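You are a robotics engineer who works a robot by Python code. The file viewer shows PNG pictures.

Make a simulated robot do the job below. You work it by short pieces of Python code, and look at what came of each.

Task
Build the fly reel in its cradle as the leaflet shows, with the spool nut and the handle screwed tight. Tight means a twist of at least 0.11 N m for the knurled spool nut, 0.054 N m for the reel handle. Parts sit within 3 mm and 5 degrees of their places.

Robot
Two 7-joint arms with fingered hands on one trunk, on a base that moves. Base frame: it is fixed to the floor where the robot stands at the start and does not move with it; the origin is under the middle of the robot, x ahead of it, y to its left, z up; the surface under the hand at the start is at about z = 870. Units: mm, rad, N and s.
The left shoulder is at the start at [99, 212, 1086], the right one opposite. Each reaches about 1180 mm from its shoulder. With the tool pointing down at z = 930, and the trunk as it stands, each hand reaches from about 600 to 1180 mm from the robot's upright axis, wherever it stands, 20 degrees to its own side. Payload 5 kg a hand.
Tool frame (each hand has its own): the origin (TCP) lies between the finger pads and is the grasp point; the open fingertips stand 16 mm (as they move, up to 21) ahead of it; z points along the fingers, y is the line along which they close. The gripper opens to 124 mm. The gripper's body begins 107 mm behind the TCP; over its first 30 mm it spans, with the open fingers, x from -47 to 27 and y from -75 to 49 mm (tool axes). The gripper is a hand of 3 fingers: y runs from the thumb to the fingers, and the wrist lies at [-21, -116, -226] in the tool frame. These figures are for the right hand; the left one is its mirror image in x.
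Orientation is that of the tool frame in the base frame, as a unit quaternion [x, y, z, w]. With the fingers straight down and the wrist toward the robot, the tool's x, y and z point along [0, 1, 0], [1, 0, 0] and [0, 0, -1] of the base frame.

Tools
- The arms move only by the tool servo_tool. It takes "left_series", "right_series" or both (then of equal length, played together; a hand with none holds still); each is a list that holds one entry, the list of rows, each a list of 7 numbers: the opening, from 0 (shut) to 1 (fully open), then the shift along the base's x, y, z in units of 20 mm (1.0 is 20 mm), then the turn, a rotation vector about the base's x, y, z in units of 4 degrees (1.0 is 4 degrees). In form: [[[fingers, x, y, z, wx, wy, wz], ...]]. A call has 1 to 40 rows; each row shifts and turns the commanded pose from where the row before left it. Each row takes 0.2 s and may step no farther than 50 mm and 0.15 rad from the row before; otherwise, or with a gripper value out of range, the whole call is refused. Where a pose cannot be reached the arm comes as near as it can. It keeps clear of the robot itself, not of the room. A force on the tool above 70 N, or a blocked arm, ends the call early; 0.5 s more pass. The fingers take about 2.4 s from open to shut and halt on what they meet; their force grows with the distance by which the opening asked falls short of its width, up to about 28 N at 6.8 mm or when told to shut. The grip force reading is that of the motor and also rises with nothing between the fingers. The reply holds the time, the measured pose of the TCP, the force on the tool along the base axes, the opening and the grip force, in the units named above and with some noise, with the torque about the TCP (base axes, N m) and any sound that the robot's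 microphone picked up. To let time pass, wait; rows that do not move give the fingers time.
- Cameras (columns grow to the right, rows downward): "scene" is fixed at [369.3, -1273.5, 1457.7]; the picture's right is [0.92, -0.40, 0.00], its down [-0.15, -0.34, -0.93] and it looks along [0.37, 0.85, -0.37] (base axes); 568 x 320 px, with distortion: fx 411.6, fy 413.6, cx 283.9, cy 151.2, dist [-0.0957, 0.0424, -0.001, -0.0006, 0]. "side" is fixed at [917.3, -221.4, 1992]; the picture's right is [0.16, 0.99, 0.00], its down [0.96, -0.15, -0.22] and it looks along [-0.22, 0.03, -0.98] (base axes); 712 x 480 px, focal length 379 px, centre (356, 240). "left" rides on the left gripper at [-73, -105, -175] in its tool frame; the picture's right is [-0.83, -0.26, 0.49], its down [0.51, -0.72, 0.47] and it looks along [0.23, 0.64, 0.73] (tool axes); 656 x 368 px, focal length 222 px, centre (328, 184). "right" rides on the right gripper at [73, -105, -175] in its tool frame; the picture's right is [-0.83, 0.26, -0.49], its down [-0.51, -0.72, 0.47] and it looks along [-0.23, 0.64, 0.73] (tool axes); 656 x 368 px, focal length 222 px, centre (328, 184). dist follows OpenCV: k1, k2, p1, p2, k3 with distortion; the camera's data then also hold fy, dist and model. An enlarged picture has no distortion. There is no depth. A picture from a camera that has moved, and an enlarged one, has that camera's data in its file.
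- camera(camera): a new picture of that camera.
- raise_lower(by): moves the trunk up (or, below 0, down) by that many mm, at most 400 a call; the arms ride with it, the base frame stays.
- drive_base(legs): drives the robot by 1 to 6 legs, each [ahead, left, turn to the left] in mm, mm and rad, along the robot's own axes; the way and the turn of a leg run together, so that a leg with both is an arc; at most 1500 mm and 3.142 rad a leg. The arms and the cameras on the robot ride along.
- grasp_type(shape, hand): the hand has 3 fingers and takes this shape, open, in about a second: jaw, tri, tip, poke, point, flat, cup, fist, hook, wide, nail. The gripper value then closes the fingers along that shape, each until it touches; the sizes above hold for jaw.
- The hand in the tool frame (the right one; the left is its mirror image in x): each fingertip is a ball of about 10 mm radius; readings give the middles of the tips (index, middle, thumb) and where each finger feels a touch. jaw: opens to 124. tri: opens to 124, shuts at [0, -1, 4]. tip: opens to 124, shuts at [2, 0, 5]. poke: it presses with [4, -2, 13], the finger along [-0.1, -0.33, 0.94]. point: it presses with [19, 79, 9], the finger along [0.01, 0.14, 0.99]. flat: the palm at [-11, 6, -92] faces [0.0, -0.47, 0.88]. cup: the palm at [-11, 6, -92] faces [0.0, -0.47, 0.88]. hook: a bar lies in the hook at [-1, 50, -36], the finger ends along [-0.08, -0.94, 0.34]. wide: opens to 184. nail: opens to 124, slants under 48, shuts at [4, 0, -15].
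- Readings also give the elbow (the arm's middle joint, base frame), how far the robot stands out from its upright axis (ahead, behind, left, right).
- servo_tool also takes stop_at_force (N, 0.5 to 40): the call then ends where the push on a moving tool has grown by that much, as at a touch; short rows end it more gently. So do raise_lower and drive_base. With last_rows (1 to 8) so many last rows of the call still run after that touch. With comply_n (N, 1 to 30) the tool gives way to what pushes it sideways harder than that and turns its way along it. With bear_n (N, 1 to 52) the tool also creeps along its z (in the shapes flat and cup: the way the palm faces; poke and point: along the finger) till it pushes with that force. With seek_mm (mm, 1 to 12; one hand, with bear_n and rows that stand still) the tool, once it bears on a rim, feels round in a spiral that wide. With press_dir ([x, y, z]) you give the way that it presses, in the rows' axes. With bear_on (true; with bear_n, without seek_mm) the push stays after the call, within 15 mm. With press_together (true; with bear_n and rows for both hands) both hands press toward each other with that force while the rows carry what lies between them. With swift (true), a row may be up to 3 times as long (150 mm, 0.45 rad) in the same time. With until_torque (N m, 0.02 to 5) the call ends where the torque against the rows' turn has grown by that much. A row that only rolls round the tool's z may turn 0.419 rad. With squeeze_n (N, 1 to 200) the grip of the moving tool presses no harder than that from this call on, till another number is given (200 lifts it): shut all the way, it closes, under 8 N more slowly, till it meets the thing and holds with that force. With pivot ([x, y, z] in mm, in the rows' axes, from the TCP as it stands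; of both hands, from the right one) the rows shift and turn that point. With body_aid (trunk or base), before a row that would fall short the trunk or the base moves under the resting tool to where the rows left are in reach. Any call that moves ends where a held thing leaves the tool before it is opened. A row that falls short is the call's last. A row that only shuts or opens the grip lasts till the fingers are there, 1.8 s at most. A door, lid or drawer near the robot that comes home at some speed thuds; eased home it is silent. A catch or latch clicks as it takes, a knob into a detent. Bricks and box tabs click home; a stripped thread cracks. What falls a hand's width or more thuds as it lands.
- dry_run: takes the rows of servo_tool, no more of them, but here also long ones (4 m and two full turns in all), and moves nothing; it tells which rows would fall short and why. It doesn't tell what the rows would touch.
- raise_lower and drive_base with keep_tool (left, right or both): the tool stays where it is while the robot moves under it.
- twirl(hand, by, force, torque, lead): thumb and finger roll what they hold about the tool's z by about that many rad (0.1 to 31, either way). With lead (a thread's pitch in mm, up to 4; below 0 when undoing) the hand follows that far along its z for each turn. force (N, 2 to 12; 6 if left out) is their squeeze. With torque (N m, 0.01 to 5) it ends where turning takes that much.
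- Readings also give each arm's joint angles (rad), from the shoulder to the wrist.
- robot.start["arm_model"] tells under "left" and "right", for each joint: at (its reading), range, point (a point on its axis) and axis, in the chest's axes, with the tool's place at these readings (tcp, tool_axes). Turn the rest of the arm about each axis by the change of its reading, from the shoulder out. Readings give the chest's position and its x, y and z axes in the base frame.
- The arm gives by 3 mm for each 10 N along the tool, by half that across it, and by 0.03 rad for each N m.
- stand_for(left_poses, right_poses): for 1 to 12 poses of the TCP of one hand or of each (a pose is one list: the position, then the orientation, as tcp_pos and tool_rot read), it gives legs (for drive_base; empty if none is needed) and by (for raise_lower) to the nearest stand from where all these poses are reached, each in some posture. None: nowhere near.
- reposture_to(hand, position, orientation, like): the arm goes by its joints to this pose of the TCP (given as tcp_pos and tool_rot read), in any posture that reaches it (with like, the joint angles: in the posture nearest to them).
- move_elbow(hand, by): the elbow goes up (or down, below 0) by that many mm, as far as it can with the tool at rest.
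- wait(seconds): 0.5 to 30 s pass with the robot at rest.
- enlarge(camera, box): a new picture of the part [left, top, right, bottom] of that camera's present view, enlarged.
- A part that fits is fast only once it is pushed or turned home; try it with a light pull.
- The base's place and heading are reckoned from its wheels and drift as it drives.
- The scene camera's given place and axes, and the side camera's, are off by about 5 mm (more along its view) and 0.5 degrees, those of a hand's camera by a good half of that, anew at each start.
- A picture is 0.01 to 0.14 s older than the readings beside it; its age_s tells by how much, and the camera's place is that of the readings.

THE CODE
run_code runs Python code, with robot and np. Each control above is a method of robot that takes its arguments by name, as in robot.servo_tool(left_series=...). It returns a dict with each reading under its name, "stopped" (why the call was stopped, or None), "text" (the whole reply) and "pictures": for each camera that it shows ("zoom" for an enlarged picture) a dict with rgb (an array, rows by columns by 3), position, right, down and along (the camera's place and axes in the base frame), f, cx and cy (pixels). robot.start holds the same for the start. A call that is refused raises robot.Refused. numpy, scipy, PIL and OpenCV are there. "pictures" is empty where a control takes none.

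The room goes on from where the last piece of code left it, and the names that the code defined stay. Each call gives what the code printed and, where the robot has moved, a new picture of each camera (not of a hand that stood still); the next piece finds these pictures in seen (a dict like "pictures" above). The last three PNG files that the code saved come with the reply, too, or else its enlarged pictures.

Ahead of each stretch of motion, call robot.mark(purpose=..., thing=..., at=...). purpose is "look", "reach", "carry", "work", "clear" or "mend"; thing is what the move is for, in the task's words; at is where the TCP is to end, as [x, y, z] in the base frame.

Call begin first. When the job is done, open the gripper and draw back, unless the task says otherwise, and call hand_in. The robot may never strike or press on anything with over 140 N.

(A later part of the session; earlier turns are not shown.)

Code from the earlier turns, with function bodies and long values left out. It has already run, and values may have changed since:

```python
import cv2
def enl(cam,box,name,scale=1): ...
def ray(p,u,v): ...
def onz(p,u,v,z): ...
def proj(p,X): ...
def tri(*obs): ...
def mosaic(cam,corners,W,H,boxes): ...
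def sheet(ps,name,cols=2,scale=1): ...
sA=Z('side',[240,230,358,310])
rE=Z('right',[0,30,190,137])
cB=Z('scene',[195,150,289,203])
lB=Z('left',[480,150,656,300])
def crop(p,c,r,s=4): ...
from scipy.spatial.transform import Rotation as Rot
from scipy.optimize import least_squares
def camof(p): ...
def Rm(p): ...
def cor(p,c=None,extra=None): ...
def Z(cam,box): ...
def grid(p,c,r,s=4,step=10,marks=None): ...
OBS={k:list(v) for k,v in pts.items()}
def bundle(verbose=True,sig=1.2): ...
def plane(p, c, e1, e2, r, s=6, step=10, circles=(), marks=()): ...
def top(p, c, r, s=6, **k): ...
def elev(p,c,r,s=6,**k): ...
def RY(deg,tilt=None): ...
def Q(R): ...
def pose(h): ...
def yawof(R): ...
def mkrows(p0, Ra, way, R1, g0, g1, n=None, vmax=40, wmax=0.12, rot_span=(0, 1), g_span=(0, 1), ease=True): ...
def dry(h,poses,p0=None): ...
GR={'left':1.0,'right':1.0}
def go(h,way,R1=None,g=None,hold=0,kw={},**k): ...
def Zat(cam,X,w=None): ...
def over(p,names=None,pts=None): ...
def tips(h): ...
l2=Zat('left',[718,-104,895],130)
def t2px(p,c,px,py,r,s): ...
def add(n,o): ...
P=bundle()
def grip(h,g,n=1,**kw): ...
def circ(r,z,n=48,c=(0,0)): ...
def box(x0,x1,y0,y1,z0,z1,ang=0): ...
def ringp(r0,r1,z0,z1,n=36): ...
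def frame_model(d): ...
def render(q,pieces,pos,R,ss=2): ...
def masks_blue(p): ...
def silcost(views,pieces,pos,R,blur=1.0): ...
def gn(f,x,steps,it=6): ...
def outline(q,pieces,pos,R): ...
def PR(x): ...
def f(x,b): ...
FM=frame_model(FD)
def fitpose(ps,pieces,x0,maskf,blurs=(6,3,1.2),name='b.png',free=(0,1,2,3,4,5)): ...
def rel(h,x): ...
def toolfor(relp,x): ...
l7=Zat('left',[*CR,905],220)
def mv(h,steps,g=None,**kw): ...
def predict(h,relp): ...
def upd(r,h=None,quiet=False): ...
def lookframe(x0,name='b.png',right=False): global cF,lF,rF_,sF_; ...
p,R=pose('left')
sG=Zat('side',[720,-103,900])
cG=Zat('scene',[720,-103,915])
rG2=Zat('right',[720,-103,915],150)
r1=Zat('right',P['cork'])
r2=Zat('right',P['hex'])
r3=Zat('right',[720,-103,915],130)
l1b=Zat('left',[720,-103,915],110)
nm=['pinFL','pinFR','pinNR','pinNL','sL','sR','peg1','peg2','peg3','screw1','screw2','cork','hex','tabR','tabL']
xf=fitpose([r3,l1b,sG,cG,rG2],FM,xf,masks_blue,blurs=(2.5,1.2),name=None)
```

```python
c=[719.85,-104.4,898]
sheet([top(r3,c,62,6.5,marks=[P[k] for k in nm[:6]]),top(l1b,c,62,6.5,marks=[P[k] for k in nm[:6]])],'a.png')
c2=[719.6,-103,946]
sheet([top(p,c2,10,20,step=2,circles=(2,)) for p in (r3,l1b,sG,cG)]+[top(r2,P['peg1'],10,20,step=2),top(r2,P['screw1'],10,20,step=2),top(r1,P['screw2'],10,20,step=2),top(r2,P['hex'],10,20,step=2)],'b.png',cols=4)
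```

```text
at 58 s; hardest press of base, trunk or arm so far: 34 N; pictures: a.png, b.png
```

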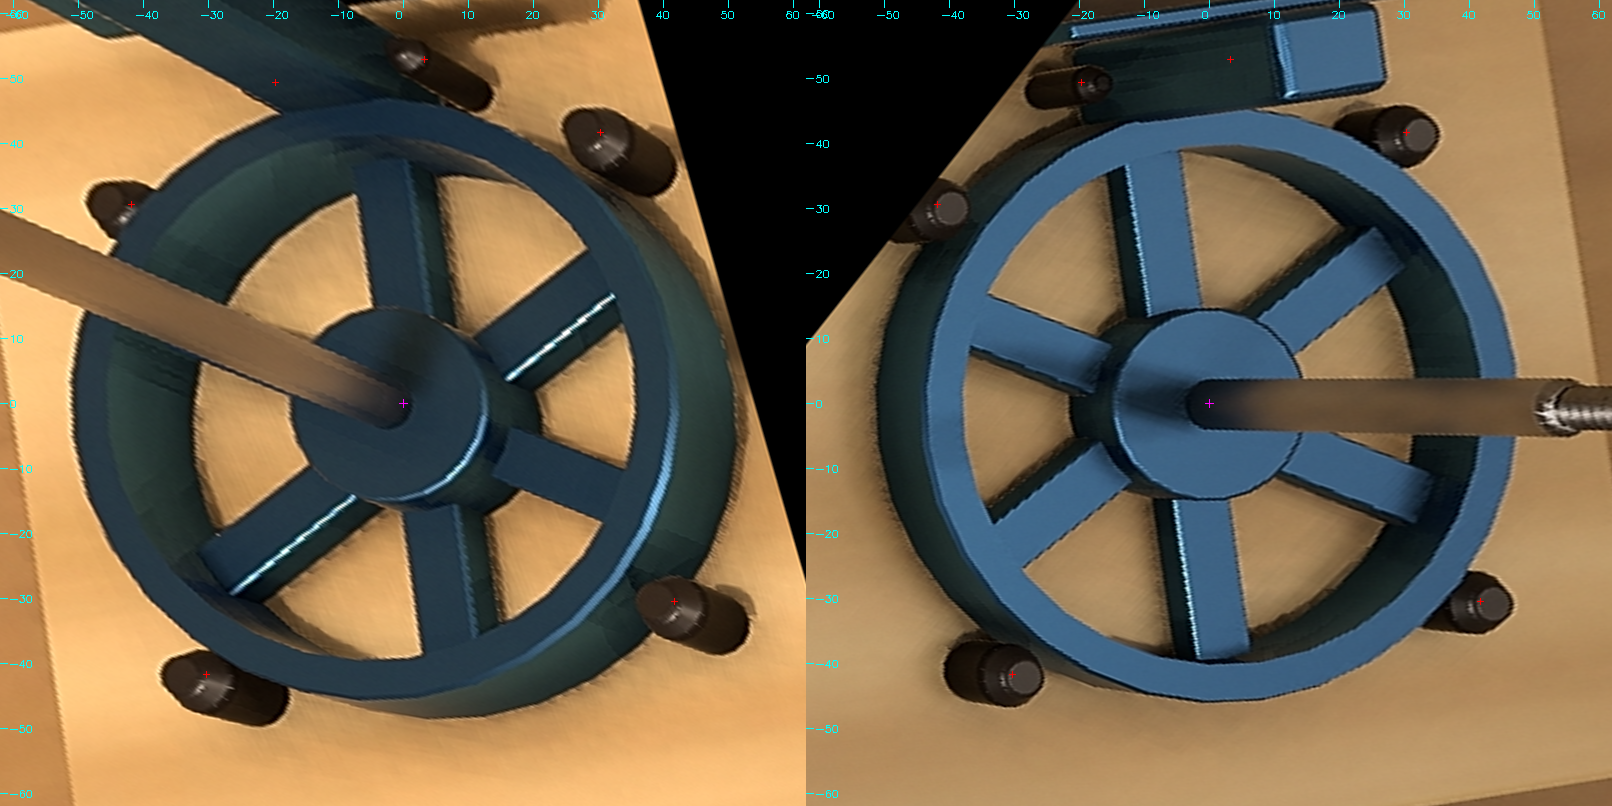

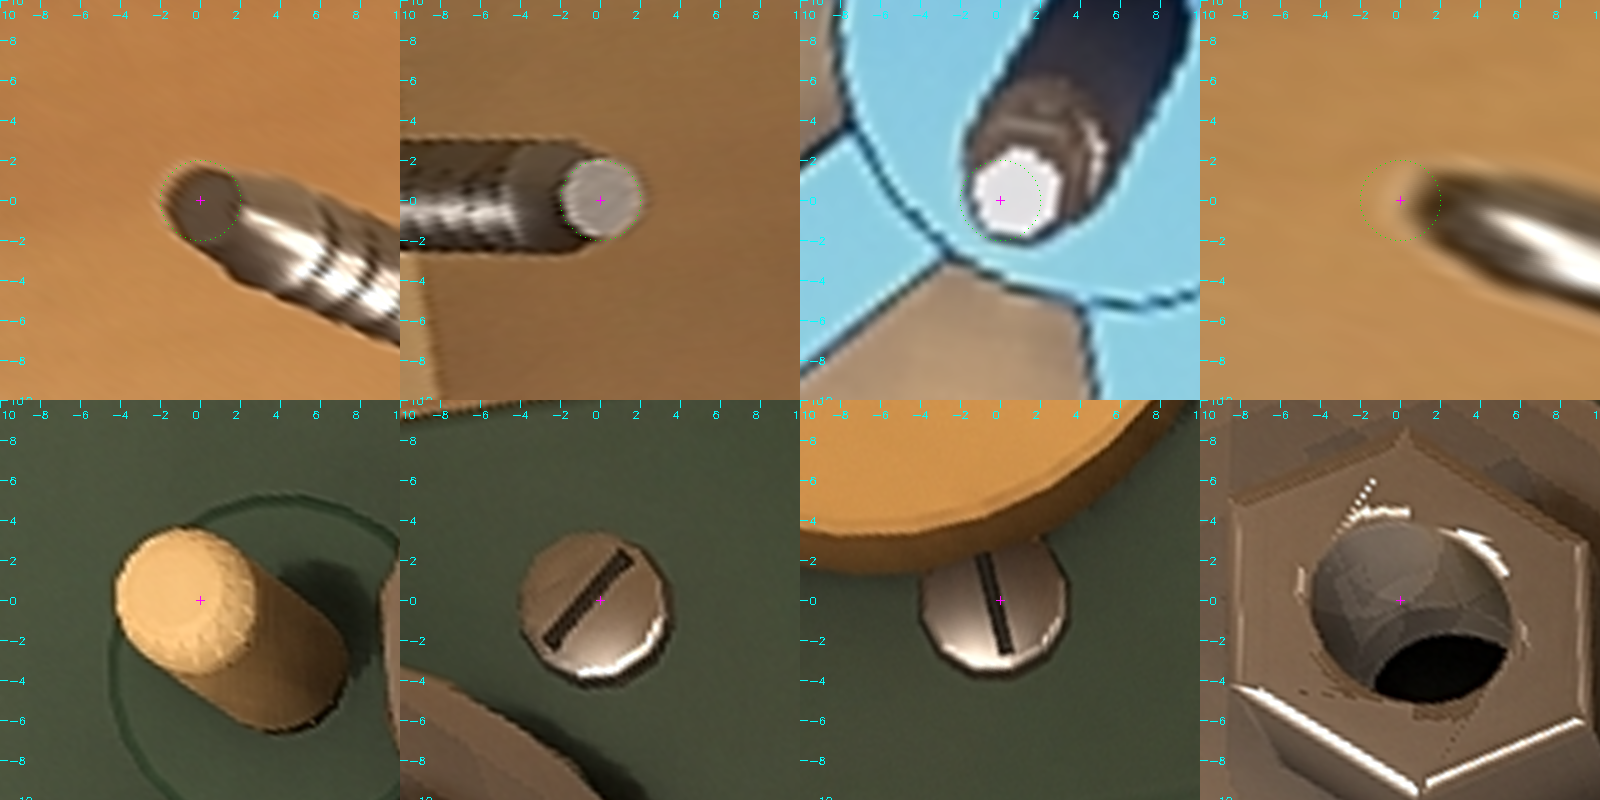

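```python
for k in nm[:6]: OBS[k]=[o for o in OBS[k] if not any(o[0] is z for z in (rE,cB,lB,l2))]
for n,(x,y) in dict(pinFR=(583,124),pinNR=(656,596),pinNL=(183,669),pinFL=(107,198),sR=(399,49)).items(): add(n,t2px(r3,c,x,y,62,6.5))
for n,(x,y) in dict(pinFR=(1418,134),pinNR=(1493,603),pinNL=(1025,676),pinFL=(951,208),sL=(1100,83)).items(): add(n,t2px(l1b,c,x-806,y,62,6.5))
for n,(x,y) in dict(pinFL=(169,235),pinFR=(602,170),pinNR=(672,601),pinNL=(239,670),sL=(303,121),sR=(441,99)).items(): add(n,t2px(l7,[719.85,-104.4,897.9],x,y,70,6))
OBS['sp2']=[t2px(r3,c2,203,204,10,20),t2px(l1b,c2,203,198,10,20),t2px(sG,c2,217,191,10,20),t2px(cG,c2,250,207,10,20)]
add('screw1',t2px(r2,P['screw1'],190,201,10,20));add('screw2',t2px(r1,P['screw2'],193,201,10,20));add('cork',t2px(r1,P['cork'],419,424,35,12))
OBS['cork'][0]=t2px(sA,P['cork'],425,422,35,12)
P=bundle()
```

```text
side [-0.67  1.24 -2.29] [ 0.25  0.08 -0.08]
scene [0.94 0.81 0.72] [-0.18  0.33  0.25]
left [-0.5  -2.75 -1.8 ] [ 0.06 -0.07 -0.2 ]
right [-2.32  1.56  0.35] [-0.19  0.02  0.11]
peg1 [ 686.25 -286.52  894.49] [('si', 0.1), ('ri', 0.3), ('sc', 0.3), ('le', 0.6)]
peg2 [ 697.8  -360.63  894.75] [('si', 1.0), ('ri', 0.5), ('sc', 0.3), ('le', 0.6), ('ri', 0.6)]
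peg3 [ 709.78 -434.51  894.03] [('si', 0.4), ('sc', 0.2), ('le', 0.7), ('ri', 0.2)]
cork [ 705.18 -395.25  882.59] [('si', 0.2), ('sc', 0.2), ('ri', 0.6), ('ri', 0.4)]
hex [ 686.27 -312.3   894.19] [('si', 1.0), ('ri', 0.7), ('sc', 0.9)]
screw1 [ 710.06 -320.15  877.98] [('si', 0.5), ('ri', 0.2), ('sc', 0.8), ('le', 0.7), ('ri', 0.1)]
screw2 [ 686.   -400.95  877.53] [('si', 1.5), ('sc', 1.0), ('le', 0.1), ('ri', 0.6), ('ri', 0.3)]
handle [ 819.56 -269.39  895.94] [('si', 1.0), ('ri', 0.1), ('sc', 0.9), ('le', 2.1)]
cw [ 814.43 -462.37  876.57] [('si', 0.4), ('ri', 0.4), ('sc', 0.4)]
pinFL [749.39 -62.95 899.21] [('si', 0.4), ('ri', 0.3), ('le', 0.4), ('le', 0.6)]
pinFR [ 760.66 -135.05  898.91] [('si', 0.2), ('ri', 0.4), ('le', 0.1), ('le', 0.5)]
pinNR [ 688.67 -146.27  899.  ] [('si', 0.4), ('ri', 0.3), ('le', 0.3), ('le', 0.2)]
sL [768.36 -85.   899.88] [('si', 0.7), ('le', 0.4), ('le', 0.6)]
sR [ 771.94 -107.9   899.41] [('si', 0.9), ('ri', 0.6), ('le', 0.1)]
spoolhub [813.13 139.38 900.37] [('si', 0.2), ('le', 0.1), ('sc', 0.4)]
spindle [615.18 252.2  924.07] [('sc', 1.0), ('si', 0.9), ('le', 0.3)]
framehub [614.9  252.31 878.34] [('sc', 1.3), ('si', 1.6), ('le', 0.5)]
nut [1168.41 -320.84  879.88] [('ri', 1.0), ('sc', 0.3), ('si', 1.1)]
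grey [ 713.62 -608.22  874.32] [('sc', 0.3), ('si', 0.6), ('ri', 0.5)]
tabR [ 731.12 -185.35  874.52] [('sc', 0.2), ('si', 0.2), ('ri', 0.2)]
tabL [705.98 -23.52 875.73] [('le', 0.1), ('si', 0.5), ('le', 0.4)]
pinNL [677.47 -74.33 899.03] [('si', 0.6), ('ri', 0.5), ('le', 0.1), ('le', 0.4)]
stud [786.05 118.24 900.68] [('si', 0.5), ('le', 0.2)]
cwpin [839.65 159.95 898.62] [('si', 0.1), ('le', 0.0)]
TL [1051.86  172.98 1135.76] [('le', 0.6), ('sc', 0.8), ('si', 0.4)]
TR [1123.65 -240.31 1133.93] [('sc', 0.2), ('si', 0.1)]
BR [ 975.15 -265.87  875.57] [('le', 0.1), ('sc', 0.1), ('si', 0.1)]
BL [904.2  146.9  878.53] [('le', 1.1), ('si', 0.9)]
sp2 [ 718.95 -103.8   945.38] [('ri', 0.5), ('le', 0.4), ('si', 0.3), ('sc', 0.1)]
at 58 s; hardest press of base, trunk or arm so far: 34 N; pictures: none, as the robot has not moved
```

```python
robot.mark(purpose='reach',thing='cork drag disc',at=[708,-397.3,873])
Rg=RY(50);tg=np.r_[705.4,-395.2,879]-Rg@np.array([3.4,-0.2,0])
r=go('right',[tg+[0,0,15],tg],Rg,vmax=12)
r=mv('right',[[0,0,0]]*3,bear_n=3);print(tips('right'))
r1=Zat('right',P['cork'],170);l3=Zat('left',P['cork']);c1=Zat('scene',P['cork'])
sheet([r1,l3,c1],'a.png')
```

```text
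right t 59.2 pos [ 709.3 -397.1  879.7] yaw 50.0 z-axis [-0.001, -0.002, -1.0] F [-0.3, -0.6, -0.9] M [0.0, 0.0, -0.01] gap 45.4 gf 0.1
   tips [[3.3, 33.0, -14.5], [-12.8, -3.7, -55.9], [3.2, -33.4, -17.2]] q [-0.115, 1.932, 0.581, 1.817, 2.157, -0.759, -0.627]
   stopped: None | ["right joints allow a turn about the tool's z of: [3.316, -2.618]", 'hardest press of base, trunk or arm so far: 34 N']
   elbows [479.8, 502.2, 1067.9] [246.2, -651.4, 1203.6]
right t 60.1 pos [ 707.7 -397.9  875.1] yaw 50.0 z-axis [0.0, 0.0, -1.0] F [0.3, -0.2, 0.1] M [-0.01, 0.02, -0.02] gap 45.4 gf 0.1
   tips [[3.3, 33.0, -14.5], [-12.8, -3.7, -55.9], [3.2, -33.4, -17.2]] q [-0.122, 1.932, 0.581, 1.817, 2.157, -0.752, -0.63]
   stopped: None | ['left_mean force: [0.13, -0.07, 0.5]', 'right_mean force: [0.08, 0.06, -0.03]', "right joints allow a turn about the tool's z of: [3.316, -2.618]", 'hardest press of base, trunk or arm so far: 34 N']
   elbows [479.8, 502.2, 1067.9] [247.9, -653.3, 1202.4]
[array([ 726.38, -370.49,  889.6 ]), array([ 715.13, -408.96,  931.  ]), array([ 683.79, -421.43,  892.3 ])]
at 60 s; hardest press of base, trunk or arm so far: 34 N; pictures: scene, right, side, a.png
```

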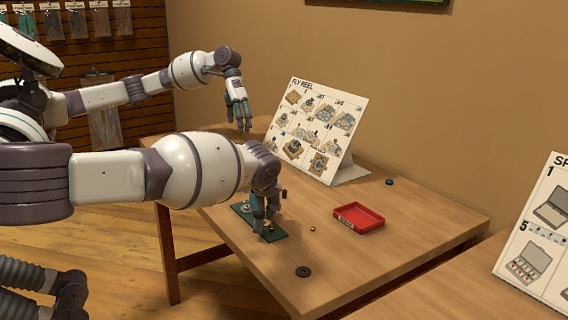

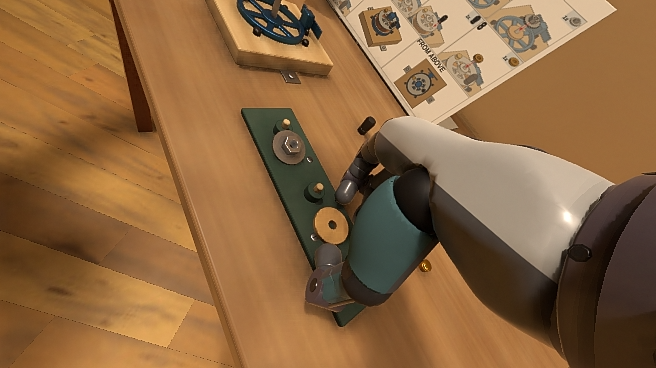

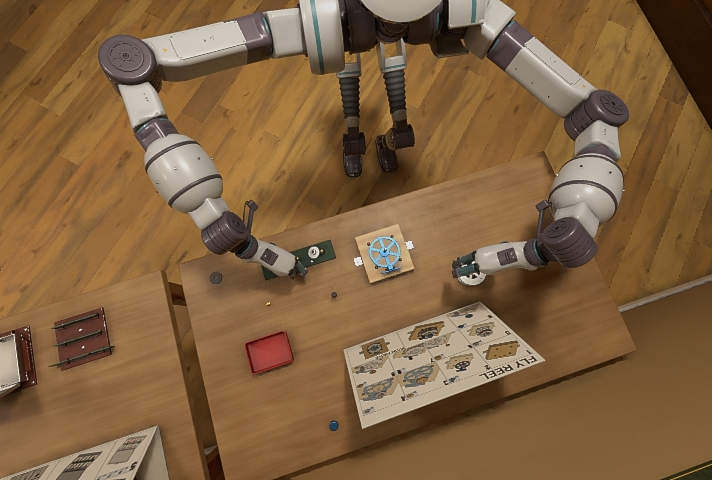

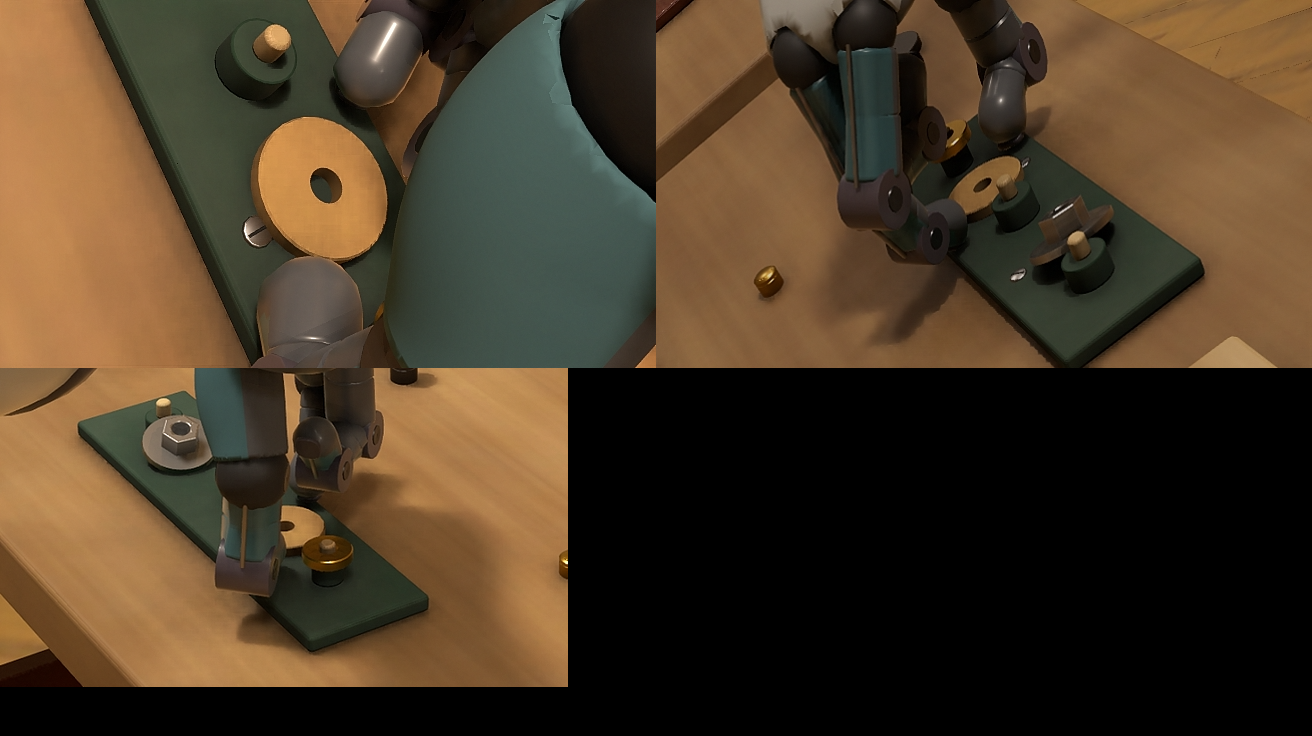

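```python
r=mv('right',[[0,0,0]]*5,bear_n=3);print(tips('right'))
```

```text
right t 61.3 pos [ 708.3 -397.   873.5] yaw 50.1 z-axis [-0.002, 0.001, -1.0] F [0.2, 1.1, 3.6] M [0.05, -0.05, 0.0] gap 46.2 gf 0.1
   tips [[2.9, 32.6, -15.2], [-12.8, -3.7, -55.9], [3.2, -33.4, -17.2]] q [-0.126, 1.93, 0.581, 1.817, 2.157, -0.749, -0.634]
   stopped: None | ['left_mean force: [-0.1, 0.25, 0.15]', 'right_mean force: [0.17, 0.64, 1.99]', 'right_touch: [[7.6, 28.3, -4.3], -, -]', "right joints allow a turn about the tool's z of: [3.316, -2.618]", 'hardest press of base, trunk or arm so far: 34 N']
   elbows [479.8, 502.2, 1067.9] [248.6, -651.6, 1201.5]
[array([ 727.  , -370.13,  888.68]), array([ 715.86, -408.08,  929.38]), array([ 684.46, -420.59,  890.73])]
at 61 s; hardest press of base, trunk or arm so far: 34 N; pictures: scene, side
```

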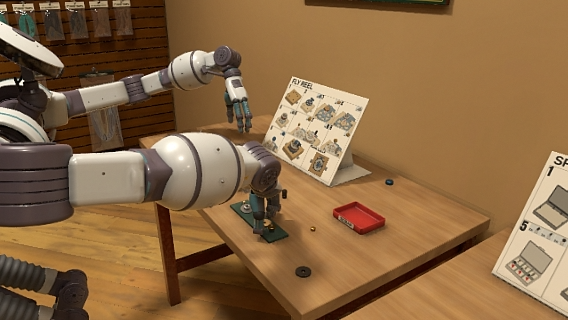

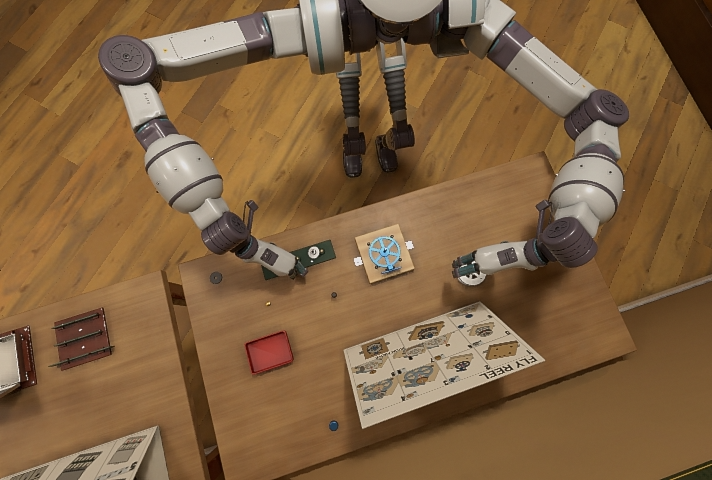

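```python
r=grip('right',0.0,4,squeeze_n=5,bear_n=3);print(tips('right'))
r1=Zat('right',P['cork'],130);l3=Zat('left',P['cork']);c1=Zat('scene',P['cork'])
sheet([r1,l3,c1],'a.png')
```

```text
right t 63.3 pos [ 707.9 -397.3  873.3] yaw 50.1 z-axis [-0.003, -0.001, -1.0] F [-1.7, -0.8, 2.9] M [0.02, 0.02, 0.02] gap 28.2 gf 4.4
   tips [[4.2, 22.8, -15.4], [-13.2, -4.4, -65.8], [3.2, -25.6, -16.5]] q [-0.124, 1.932, 0.581, 1.817, 2.155, -0.75, -0.632]
   stopped: None | ['left_mean force: [0.19, 0.12, -0.16]', 'right_mean force: [-0.54, -0.53, 2.52]', 'right_touch: [[3.3, 17.5, -7.8], -, [0.6, -18.4, -7.3]]', "right joints allow a turn about the tool's z of: [3.316, -2.618]", 'hardest press of base, trunk or arm so far: 34 N']
   elbows [479.8, 502.2, 1067.9] [246.9, -650.8, 1206.3]
[array([ 719.33, -377.09,  888.65]), array([ 715.38, -409.06,  939.1 ]), array([ 689.07, -414.87,  889.87])]
at 63 s; hardest press of base, trunk or arm so far: 34 N; pictures: scene, right, side, a.png
```

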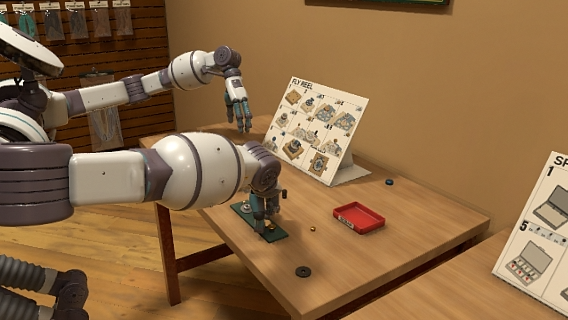

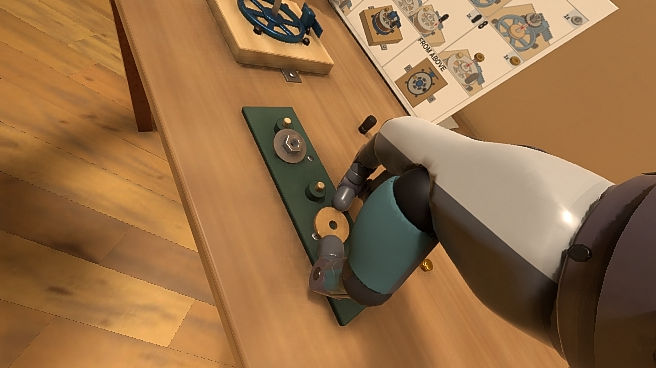

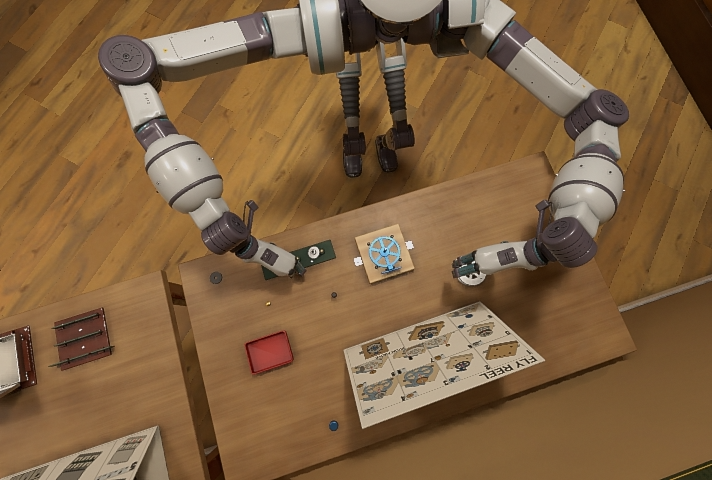

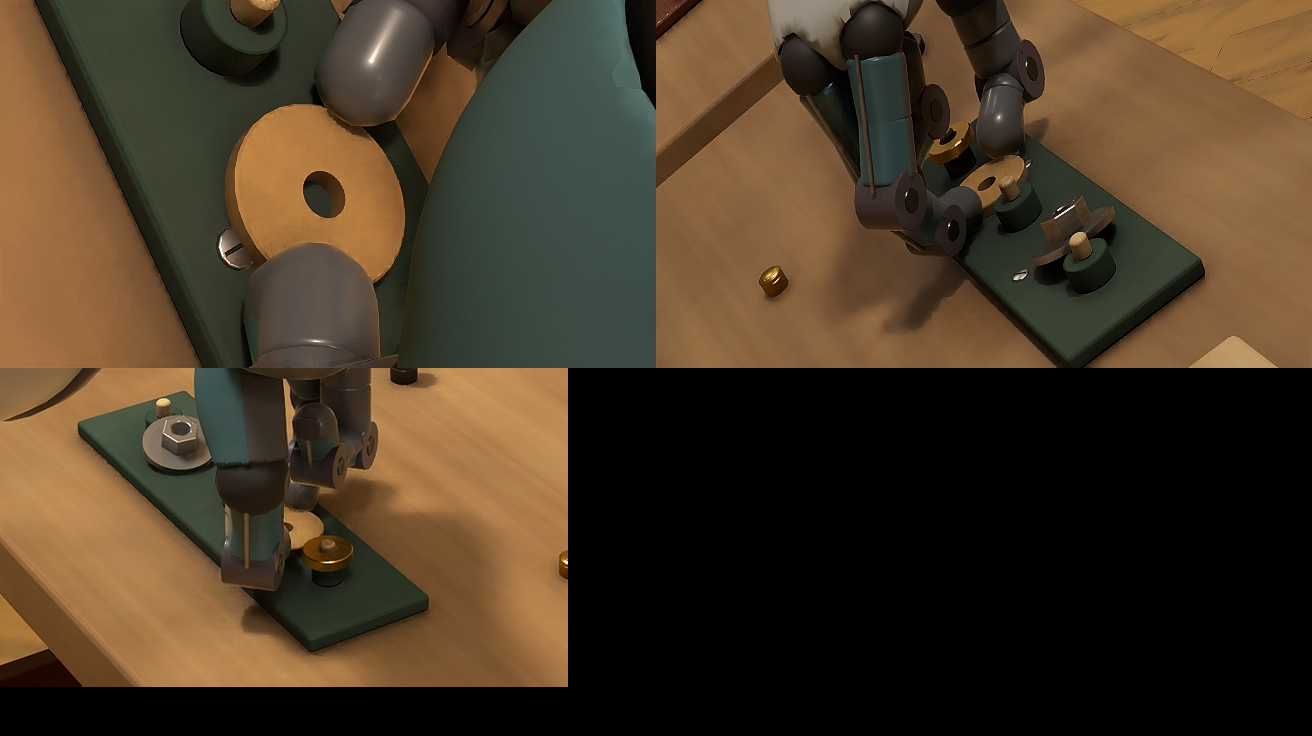

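```python
robot.mark(purpose='carry',thing='cork drag disc',at=[721,-106,896])
r=mv('right',[[0,0,4],[0,0,8],[0,0,8],[0,0,5],[0,0,0]])
p,R=pose('right');c=p+R@[2.5,0,-9]
r1=Zat('right',c,110);l3=Zat('left',c);c1=Zat('scene',c)
sheet([r1,l3,c1],'a.png')
```

```text
right t 64.6 pos [ 708.2 -397.6  896.2] yaw 50.1 z-axis [0.0, 0.0, -1.0] F [0.3, 0.0, -0.4] M [-0.02, 0.01, -0.01] gap 27.8 gf 4.7
   tips [[4.4, 23.4, -13.6], [-13.1, -3.8, -67.3], [3.2, -25.6, -16.5]] q [-0.091, 1.932, 0.59, 1.813, 2.161, -0.789, -0.616]
   stopped: None | ['right_touch: [[0.7, 17.5, -6.9], -, [-1.9, -17.5, -6.1]]', "right joints allow a turn about the tool's z of: [3.316, -2.618]", 'hardest press of base, trunk or arm so far: 34 N']
   elbows [479.8, 502.2, 1067.9] [246.2, -649.3, 1211.4]
at 65 s; hardest press of base, trunk or arm so far: 34 N; pictures: scene, right, side, a.png
```

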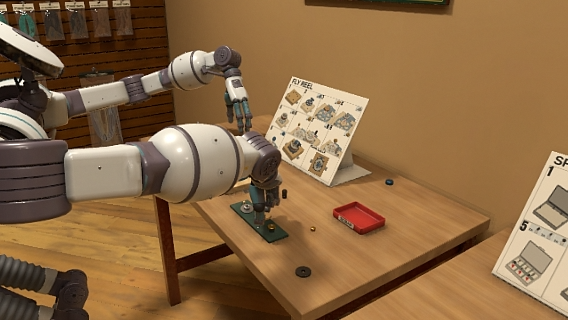

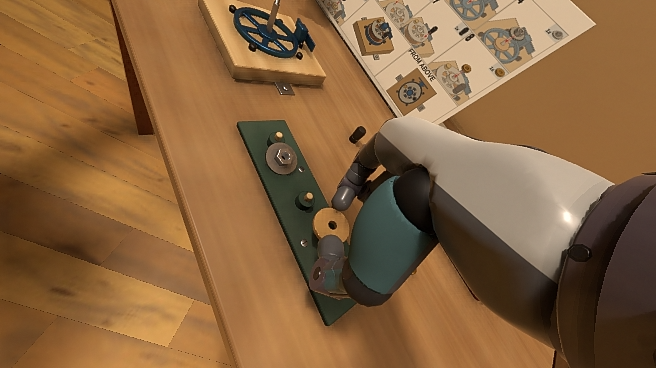

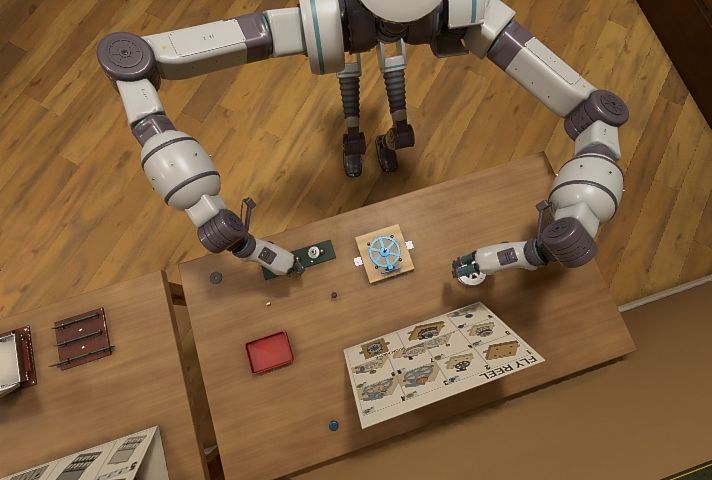

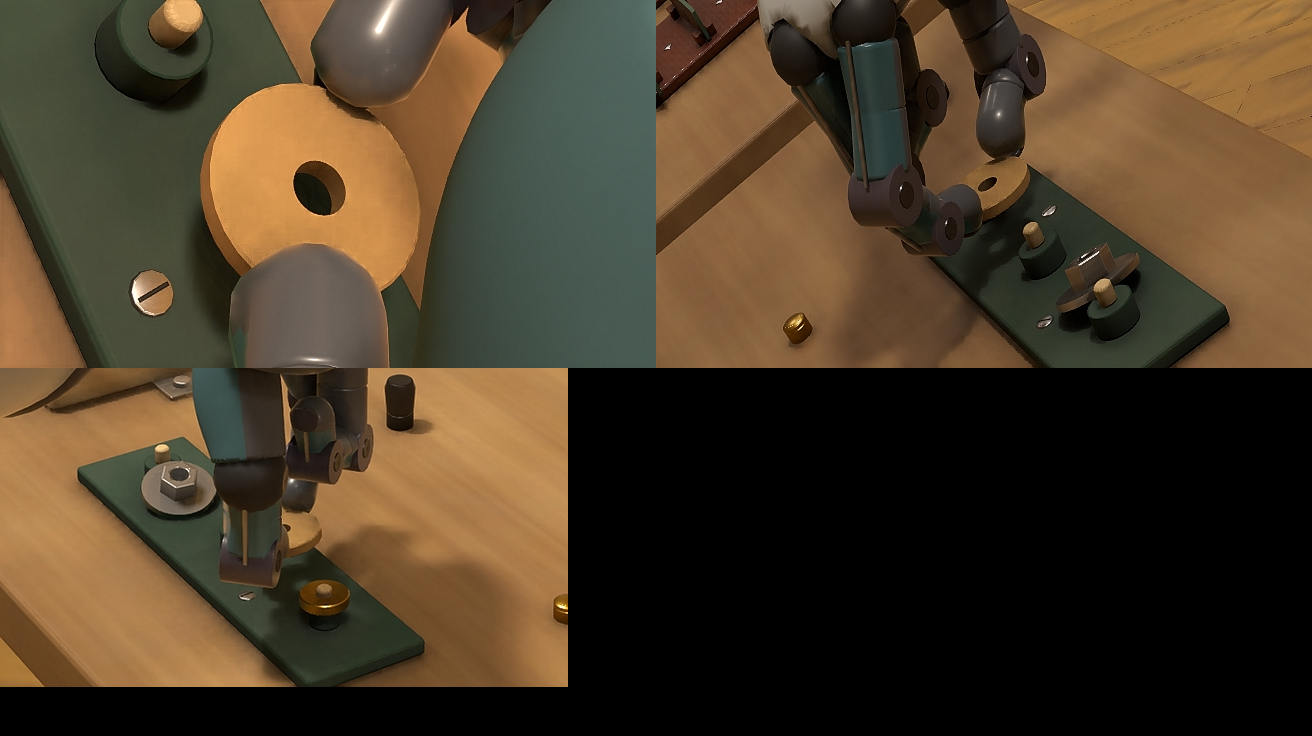

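```python
def edgefit(ps,curves,x0,ws=(10,6,3,2),free=(0,1,2,3,4),test=None,name='b.png',prior=None,minG=4,zoom=2,R_=90,wts=None):
    """curves: list of dict(pts=Nx3 closed curve, side=+1 (part lies inside the curve) / -1 (outside), views=None)"""
    x=np.array(x0,float);free=list(free);Vs=[(cor(p),cv2.GaussianBlur(p['rgb'].astype(np.float32),(0,0),0.8)) for p in ps]
    for w in ws:
      for rep in range(2):
        po,Ro=PR(x);M=[]
        for vi,(q,im) in enumerate(Vs):
            for cv in curves:
                if cv.get('views') is not None and vi not in cv['views']: continue
                Pm=cv['pts'];uv=proj(q,Pm@Ro.T+po);tg=np.gradient(uv,axis=0);n=np.stack([tg[:,1],-tg[:,0]],1);n/=np.linalg.norm(n,axis=1)[:,None]+1e-9
                ctr=proj(q,np.array(cv.get('c',Pm.mean(0)))@Ro.T+po);n*=np.sign(((uv-ctr)*n).sum(1))[:,None]
                s=np.arange(-w-4,w+4.01,0.25);G=(uv[:,None]+s[None,:,None]*n[:,None]).astype(np.float32)
                pr=cv2.remap(im,G[...,0],G[...,1],cv2.INTER_LINEAR);g=np.linalg.norm(pr[:,4:]-pr[:,:-4],axis=2);sg=s[2:-2]
                gw=g*np.exp(-0.5*(sg/w)**2)*(np.abs(sg)<=w);k=gw.argmax(1);i=np.arange(len(k))
                for _ in range(4):
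                    k=np.clip(k+np.sign(g[i,np.clip(k+1,0,len(sg)-1)]-g[i,np.clip(k-1,0,len(sg)-1)]).astype(int)*(np.maximum(g[i,np.clip(k+1,0,len(sg)-1)],g[i,np.clip(k-1,0,len(sg)-1)])>g[i,k]),0,len(sg)-1)
                ok=(g[i,k]>minG)&(uv[:,0]>3)&(uv[:,1]>3)&(uv[:,0]<im.shape[1]-4)&(uv[:,1]<im.shape[0]-4)
                if test is not None:
                    col=pr[i,np.clip(k+2-cv.get('side',1)*10,0,len(s)-1)];ok&=test(col,vi)
                if cv.get('vis') is not None: ok&=cv['vis'](Pm@Ro.T+po,q,po,Ro)
                M.append((vi,Pm[ok],uv[ok]+sg[k][ok,None]*n[ok],n[ok]))
        def f(y):
            z=x.copy();z[free]=y;po,Ro=PR(z)
            r=[((proj(Vs[vi][0],Pm@Ro.T+po)-t)*n).sum(1)*(1 if wts is None else wts[vi]) for vi,Pm,t,n in M if len(Pm)]
            if prior is not None: r.append(((z-np.array(prior[0]))/np.array(prior[1]))[free])
            return np.concatenate(r)
        sol=least_squares(f,x[free],loss='cauchy',f_scale=max(0.6,w/5));x[free]=sol.x
    print('n',[len(m[1]) for m in M],'med res %.2f'%np.median(np.abs(sol.fun)))
    if name:
        po,Ro=PR(x);ims=[]
        for vi,(q,im) in enumerate(Vs):
            c=proj(q,po);allu=np.concatenate([proj(q,cv['pts']@Ro.T+po) for cv in curves]);c=(allu.max(0)+allu.min(0))/2;rad=max((allu.max(0)-allu.min(0)).max()*0.62,30);sc=520/(2*rad)
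            Mx=np.array([[sc,0,260-c[0]*sc],[0,sc,260-c[1]*sc]]);o=cv2.warpAffine(q['rgb'],Mx,(520,520),flags=cv2.INTER_CUBIC)
            for u in allu: cv2.circle(o,tuple(np.round((u-c)*sc+260).astype(int).tolist()),1,(0,255,0),-1)
            for v2,Pm,t,n in M:
                if v2==vi:
                    for u in t: cv2.circle(o,tuple(np.round((u-c)*sc+260).astype(int).tolist()),1,(255,0,0),-1)
            ims.append(o)
        sheet(ims,name,cols=3)
    return x
def corktest(col,vi): return (col[:,0]>1.2*col[:,1])&(col[:,1]>1.45*col[:,2])&(col[:,0]>90)
CK=[dict(pts=circ(17.9,0,90),side=1),dict(pts=circ(4.5,0,40),side=-1)]
xc=edgefit([r1,l3,c1],CK,np.r_[p+R@[1.5,0,-8],0,0,0],ws=(14,8,4,2),test=corktest);print(xc,rel('right',xc)[0],rel('right',xc)[1][:,2])
```

```text
n [64, 40, 46, 40, 55, 17] med res 0.54
[ 704.46 -395.94  904.41   -3.69   -3.74    0.  ] [ 3.93 -1.12 -8.21] [ 0.09  0.01 -1.  ]
at 65 s; hardest press of base, trunk or arm so far: 34 N; pictures: b.png
```

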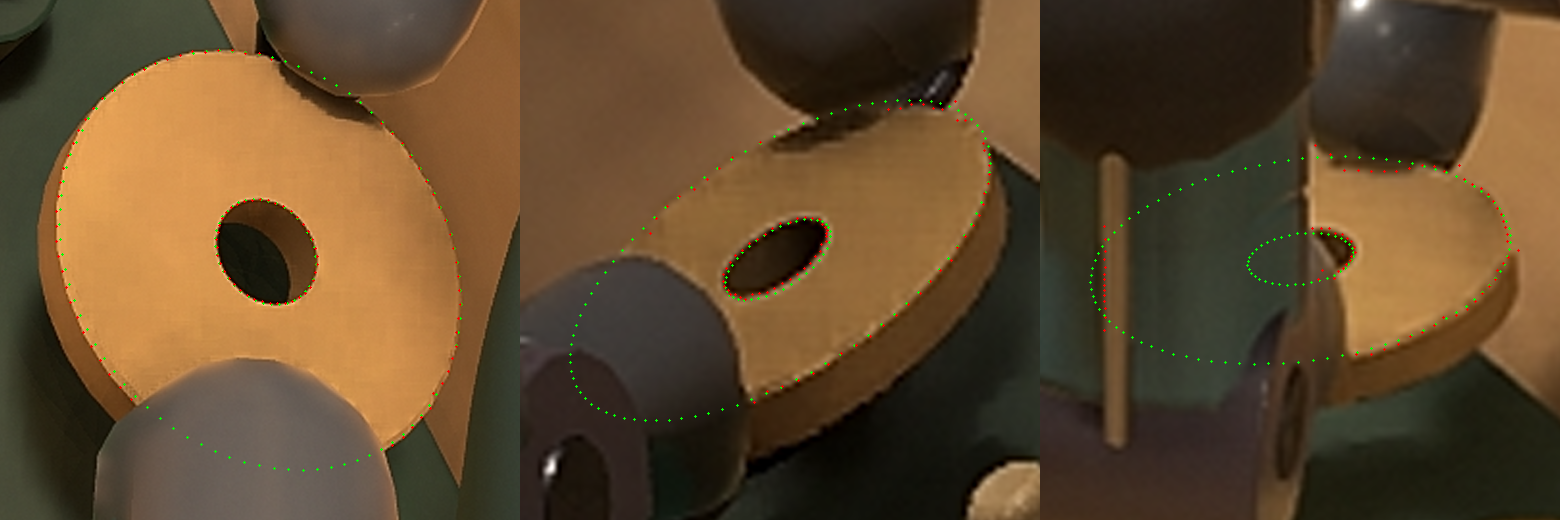

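```python
def toolfor_ax(h,relp,pos,yaw,axis=(0,0,1)):
    # tool pose with given yaw that puts the part's origin at pos and its z along axis
    R=RY(yaw);z=R@relp[1][:,2];ax=np.array(axis,float);v=np.cross(z,ax);a=np.arctan2(np.linalg.norm(v),z@ax)
    R=Rot.from_rotvec(v/(np.linalg.norm(v)+1e-12)*a).as_matrix()@R
    return np.array(pos,float)-R@relp[0],R
CK_=rel('right',xc);SP=P['sp2'].copy()
pg,Rg=toolfor_ax('right',CK_,SP+[0,0,11],55);print(pg,Rg[:,2])
p,R=pose('right')
r=go('right',[p+[0,10,70],pg+[0,-40,45],pg],Rg,vmax=32,hold=1)
x0=predict('right',CK_)
r1=Zat('right',x0[:3]-[0,0,5],110);l3=Zat('left',x0[:3]-[0,0,5]);c1=Zat('scene',x0[:3])
xc=edgefit([r1,l3,c1],CK,x0,ws=(14,8,4,2),test=corktest);print(x0,xc,rel('right',xc)[0])
sheet([over(z,pts={'sp':SP}) for z in (r1,l3,c1)],'a.png')
```

```text
[ 722.22 -104.65  947.85] [-0.07  0.06 -1.  ]
right t 67.9 pos [ 722.5 -105.9  947.4] yaw 54.8 z-axis [-0.068, 0.057, -0.996] F [-0.5, 0.3, 0.3] M [0.0, -0.01, -0.01] gap 28.0 gf 4.9
   tips [[4.4, 23.4, -13.6], [-13.1, -3.8, -67.3], [3.2, -25.6, -16.5]] q [-0.227, 2.386, 0.796, 1.895, 2.231, -0.579, -0.218]
   stopped: None | ['right_touch: [[1.3, 16.3, -6.9], -, [-1.7, -18.1, -5.6]]', "right joints allow a turn about the tool's z of: [0.349, -1.571]", 'hardest press of base, trunk or arm so far: 34 N']
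   elbows [478.2, 500.5, 1066.9] [391.3, -520.2, 1311.5]
n [64, 40, 56, 40, 48, 16] med res 0.91
[ 719.21 -105.03  955.92   -0.09   -0.14    4.68] [ 719.31 -105.57  955.95   -0.75   -3.13    4.68] [ 3.54 -1.51 -8.28]
sp 308.7 190.6
sp 340.0 201.1
sp 285.5 175.7
at 68 s; hardest press of base, trunk or arm so far: 34 N; pictures: scene, right, side, b.png, a.png
```

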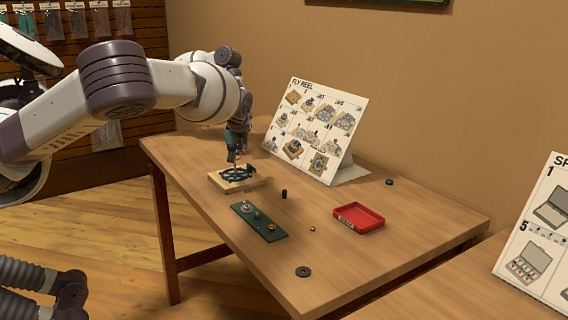

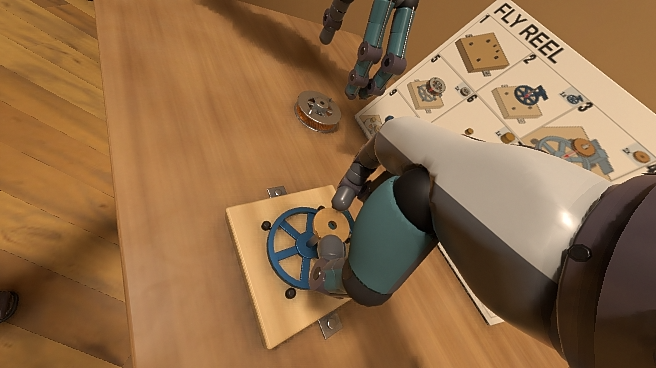

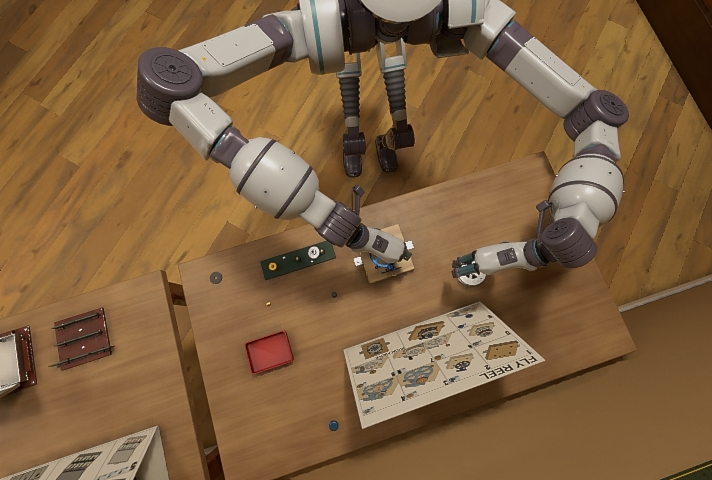

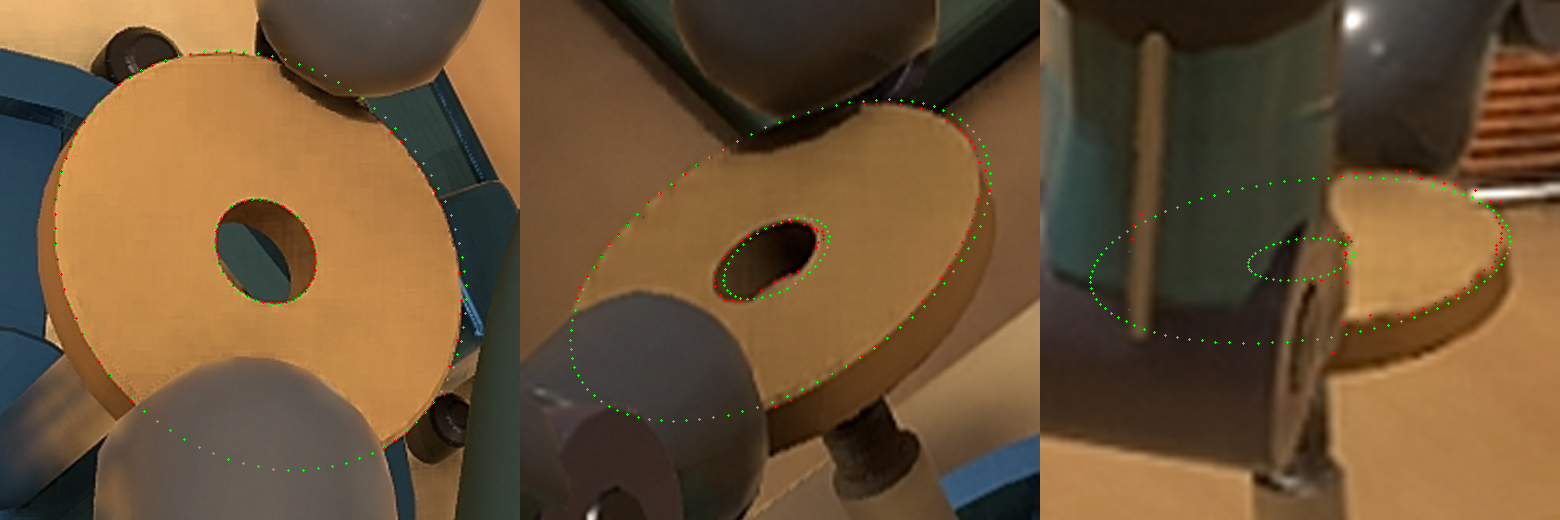

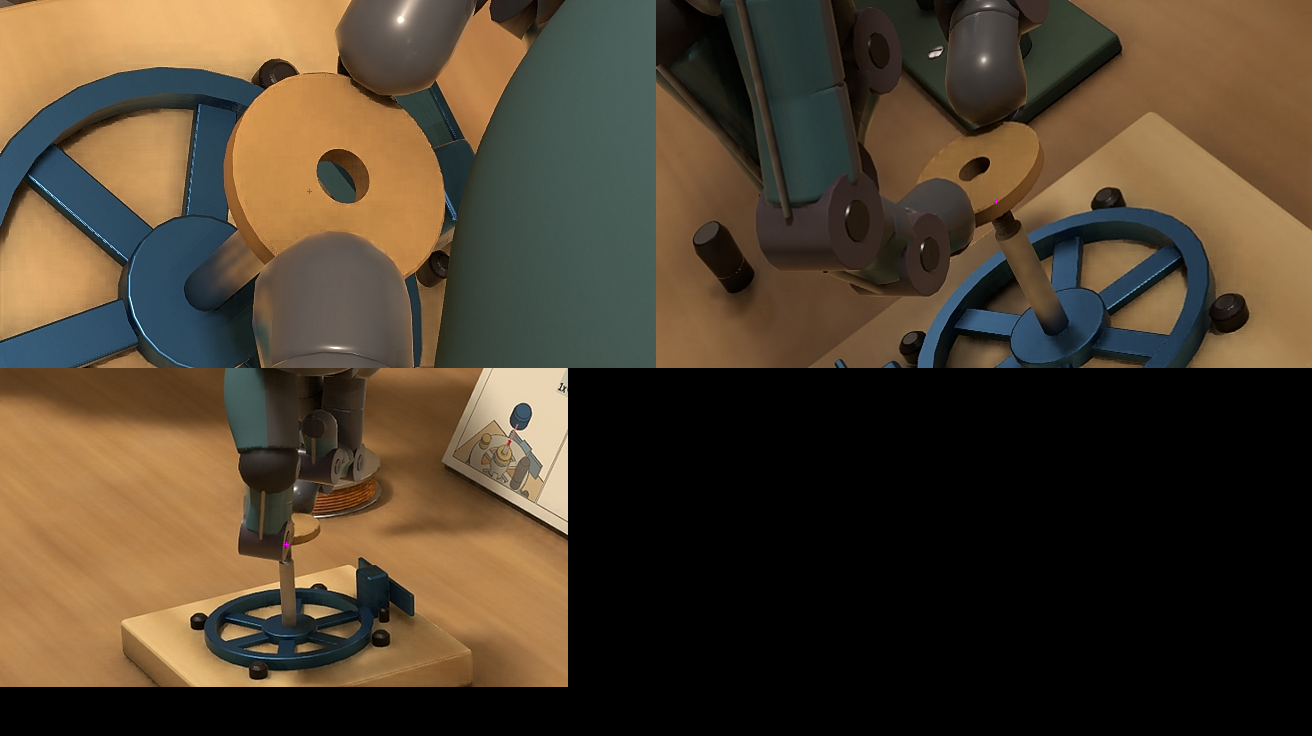

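```python
XF=fitpose([r3,l1b,sG,cG,rG2],FM,[719,-103.8,892,0,0,8],masks_blue,blurs=(2.5,1.2),name=None,free=(0,1,2,5));print('frame',XF)
_cor=cor
def cor(p,c=None,extra=None):
    if extra is None and c is None and 'extra' in p: extra=p['extra']
    return _cor(p,c,extra)
def reg(p,X=None):
    X=XF if X is None else X
    fg,va=masks_blue(p);e=np.zeros(2)
    for b in (2.5,1.2):
        e=gn(lambda e:silcost([(_cor(p,None,np.r_[0,0,0,e,0]),fg,va)],FM,*PR(X),blur=b),e,[1.0/p['f']]*2,6)
    p['extra']=np.r_[0,0,0,e,0];d=np.linalg.norm(p['position']-X[:3]);print(p['cam'],'reg mm',e*d)
    return p
for z in (r1,l3,c1): reg(z)
xc=edgefit([r1,l3,c1],CK,xc,ws=(6,4,2),test=corktest);print(xc,xc[:2]-XF[:2],SP)
```

```text
frame [ 718.95 -103.45  892.07    0.      0.      8.01]
right reg mm [1.53 0.32]
left reg mm [0.29 0.85]
scene reg mm [0.96 0.25]
n [64, 40, 53, 40, 45, 15] med res 0.50
[ 719.49 -104.59  956.66   -1.11   -2.54    4.68] [ 0.54 -1.15] [ 718.95 -103.8   945.38]
at 68 s; hardest press of base, trunk or arm so far: 34 N; pictures: b.png
```

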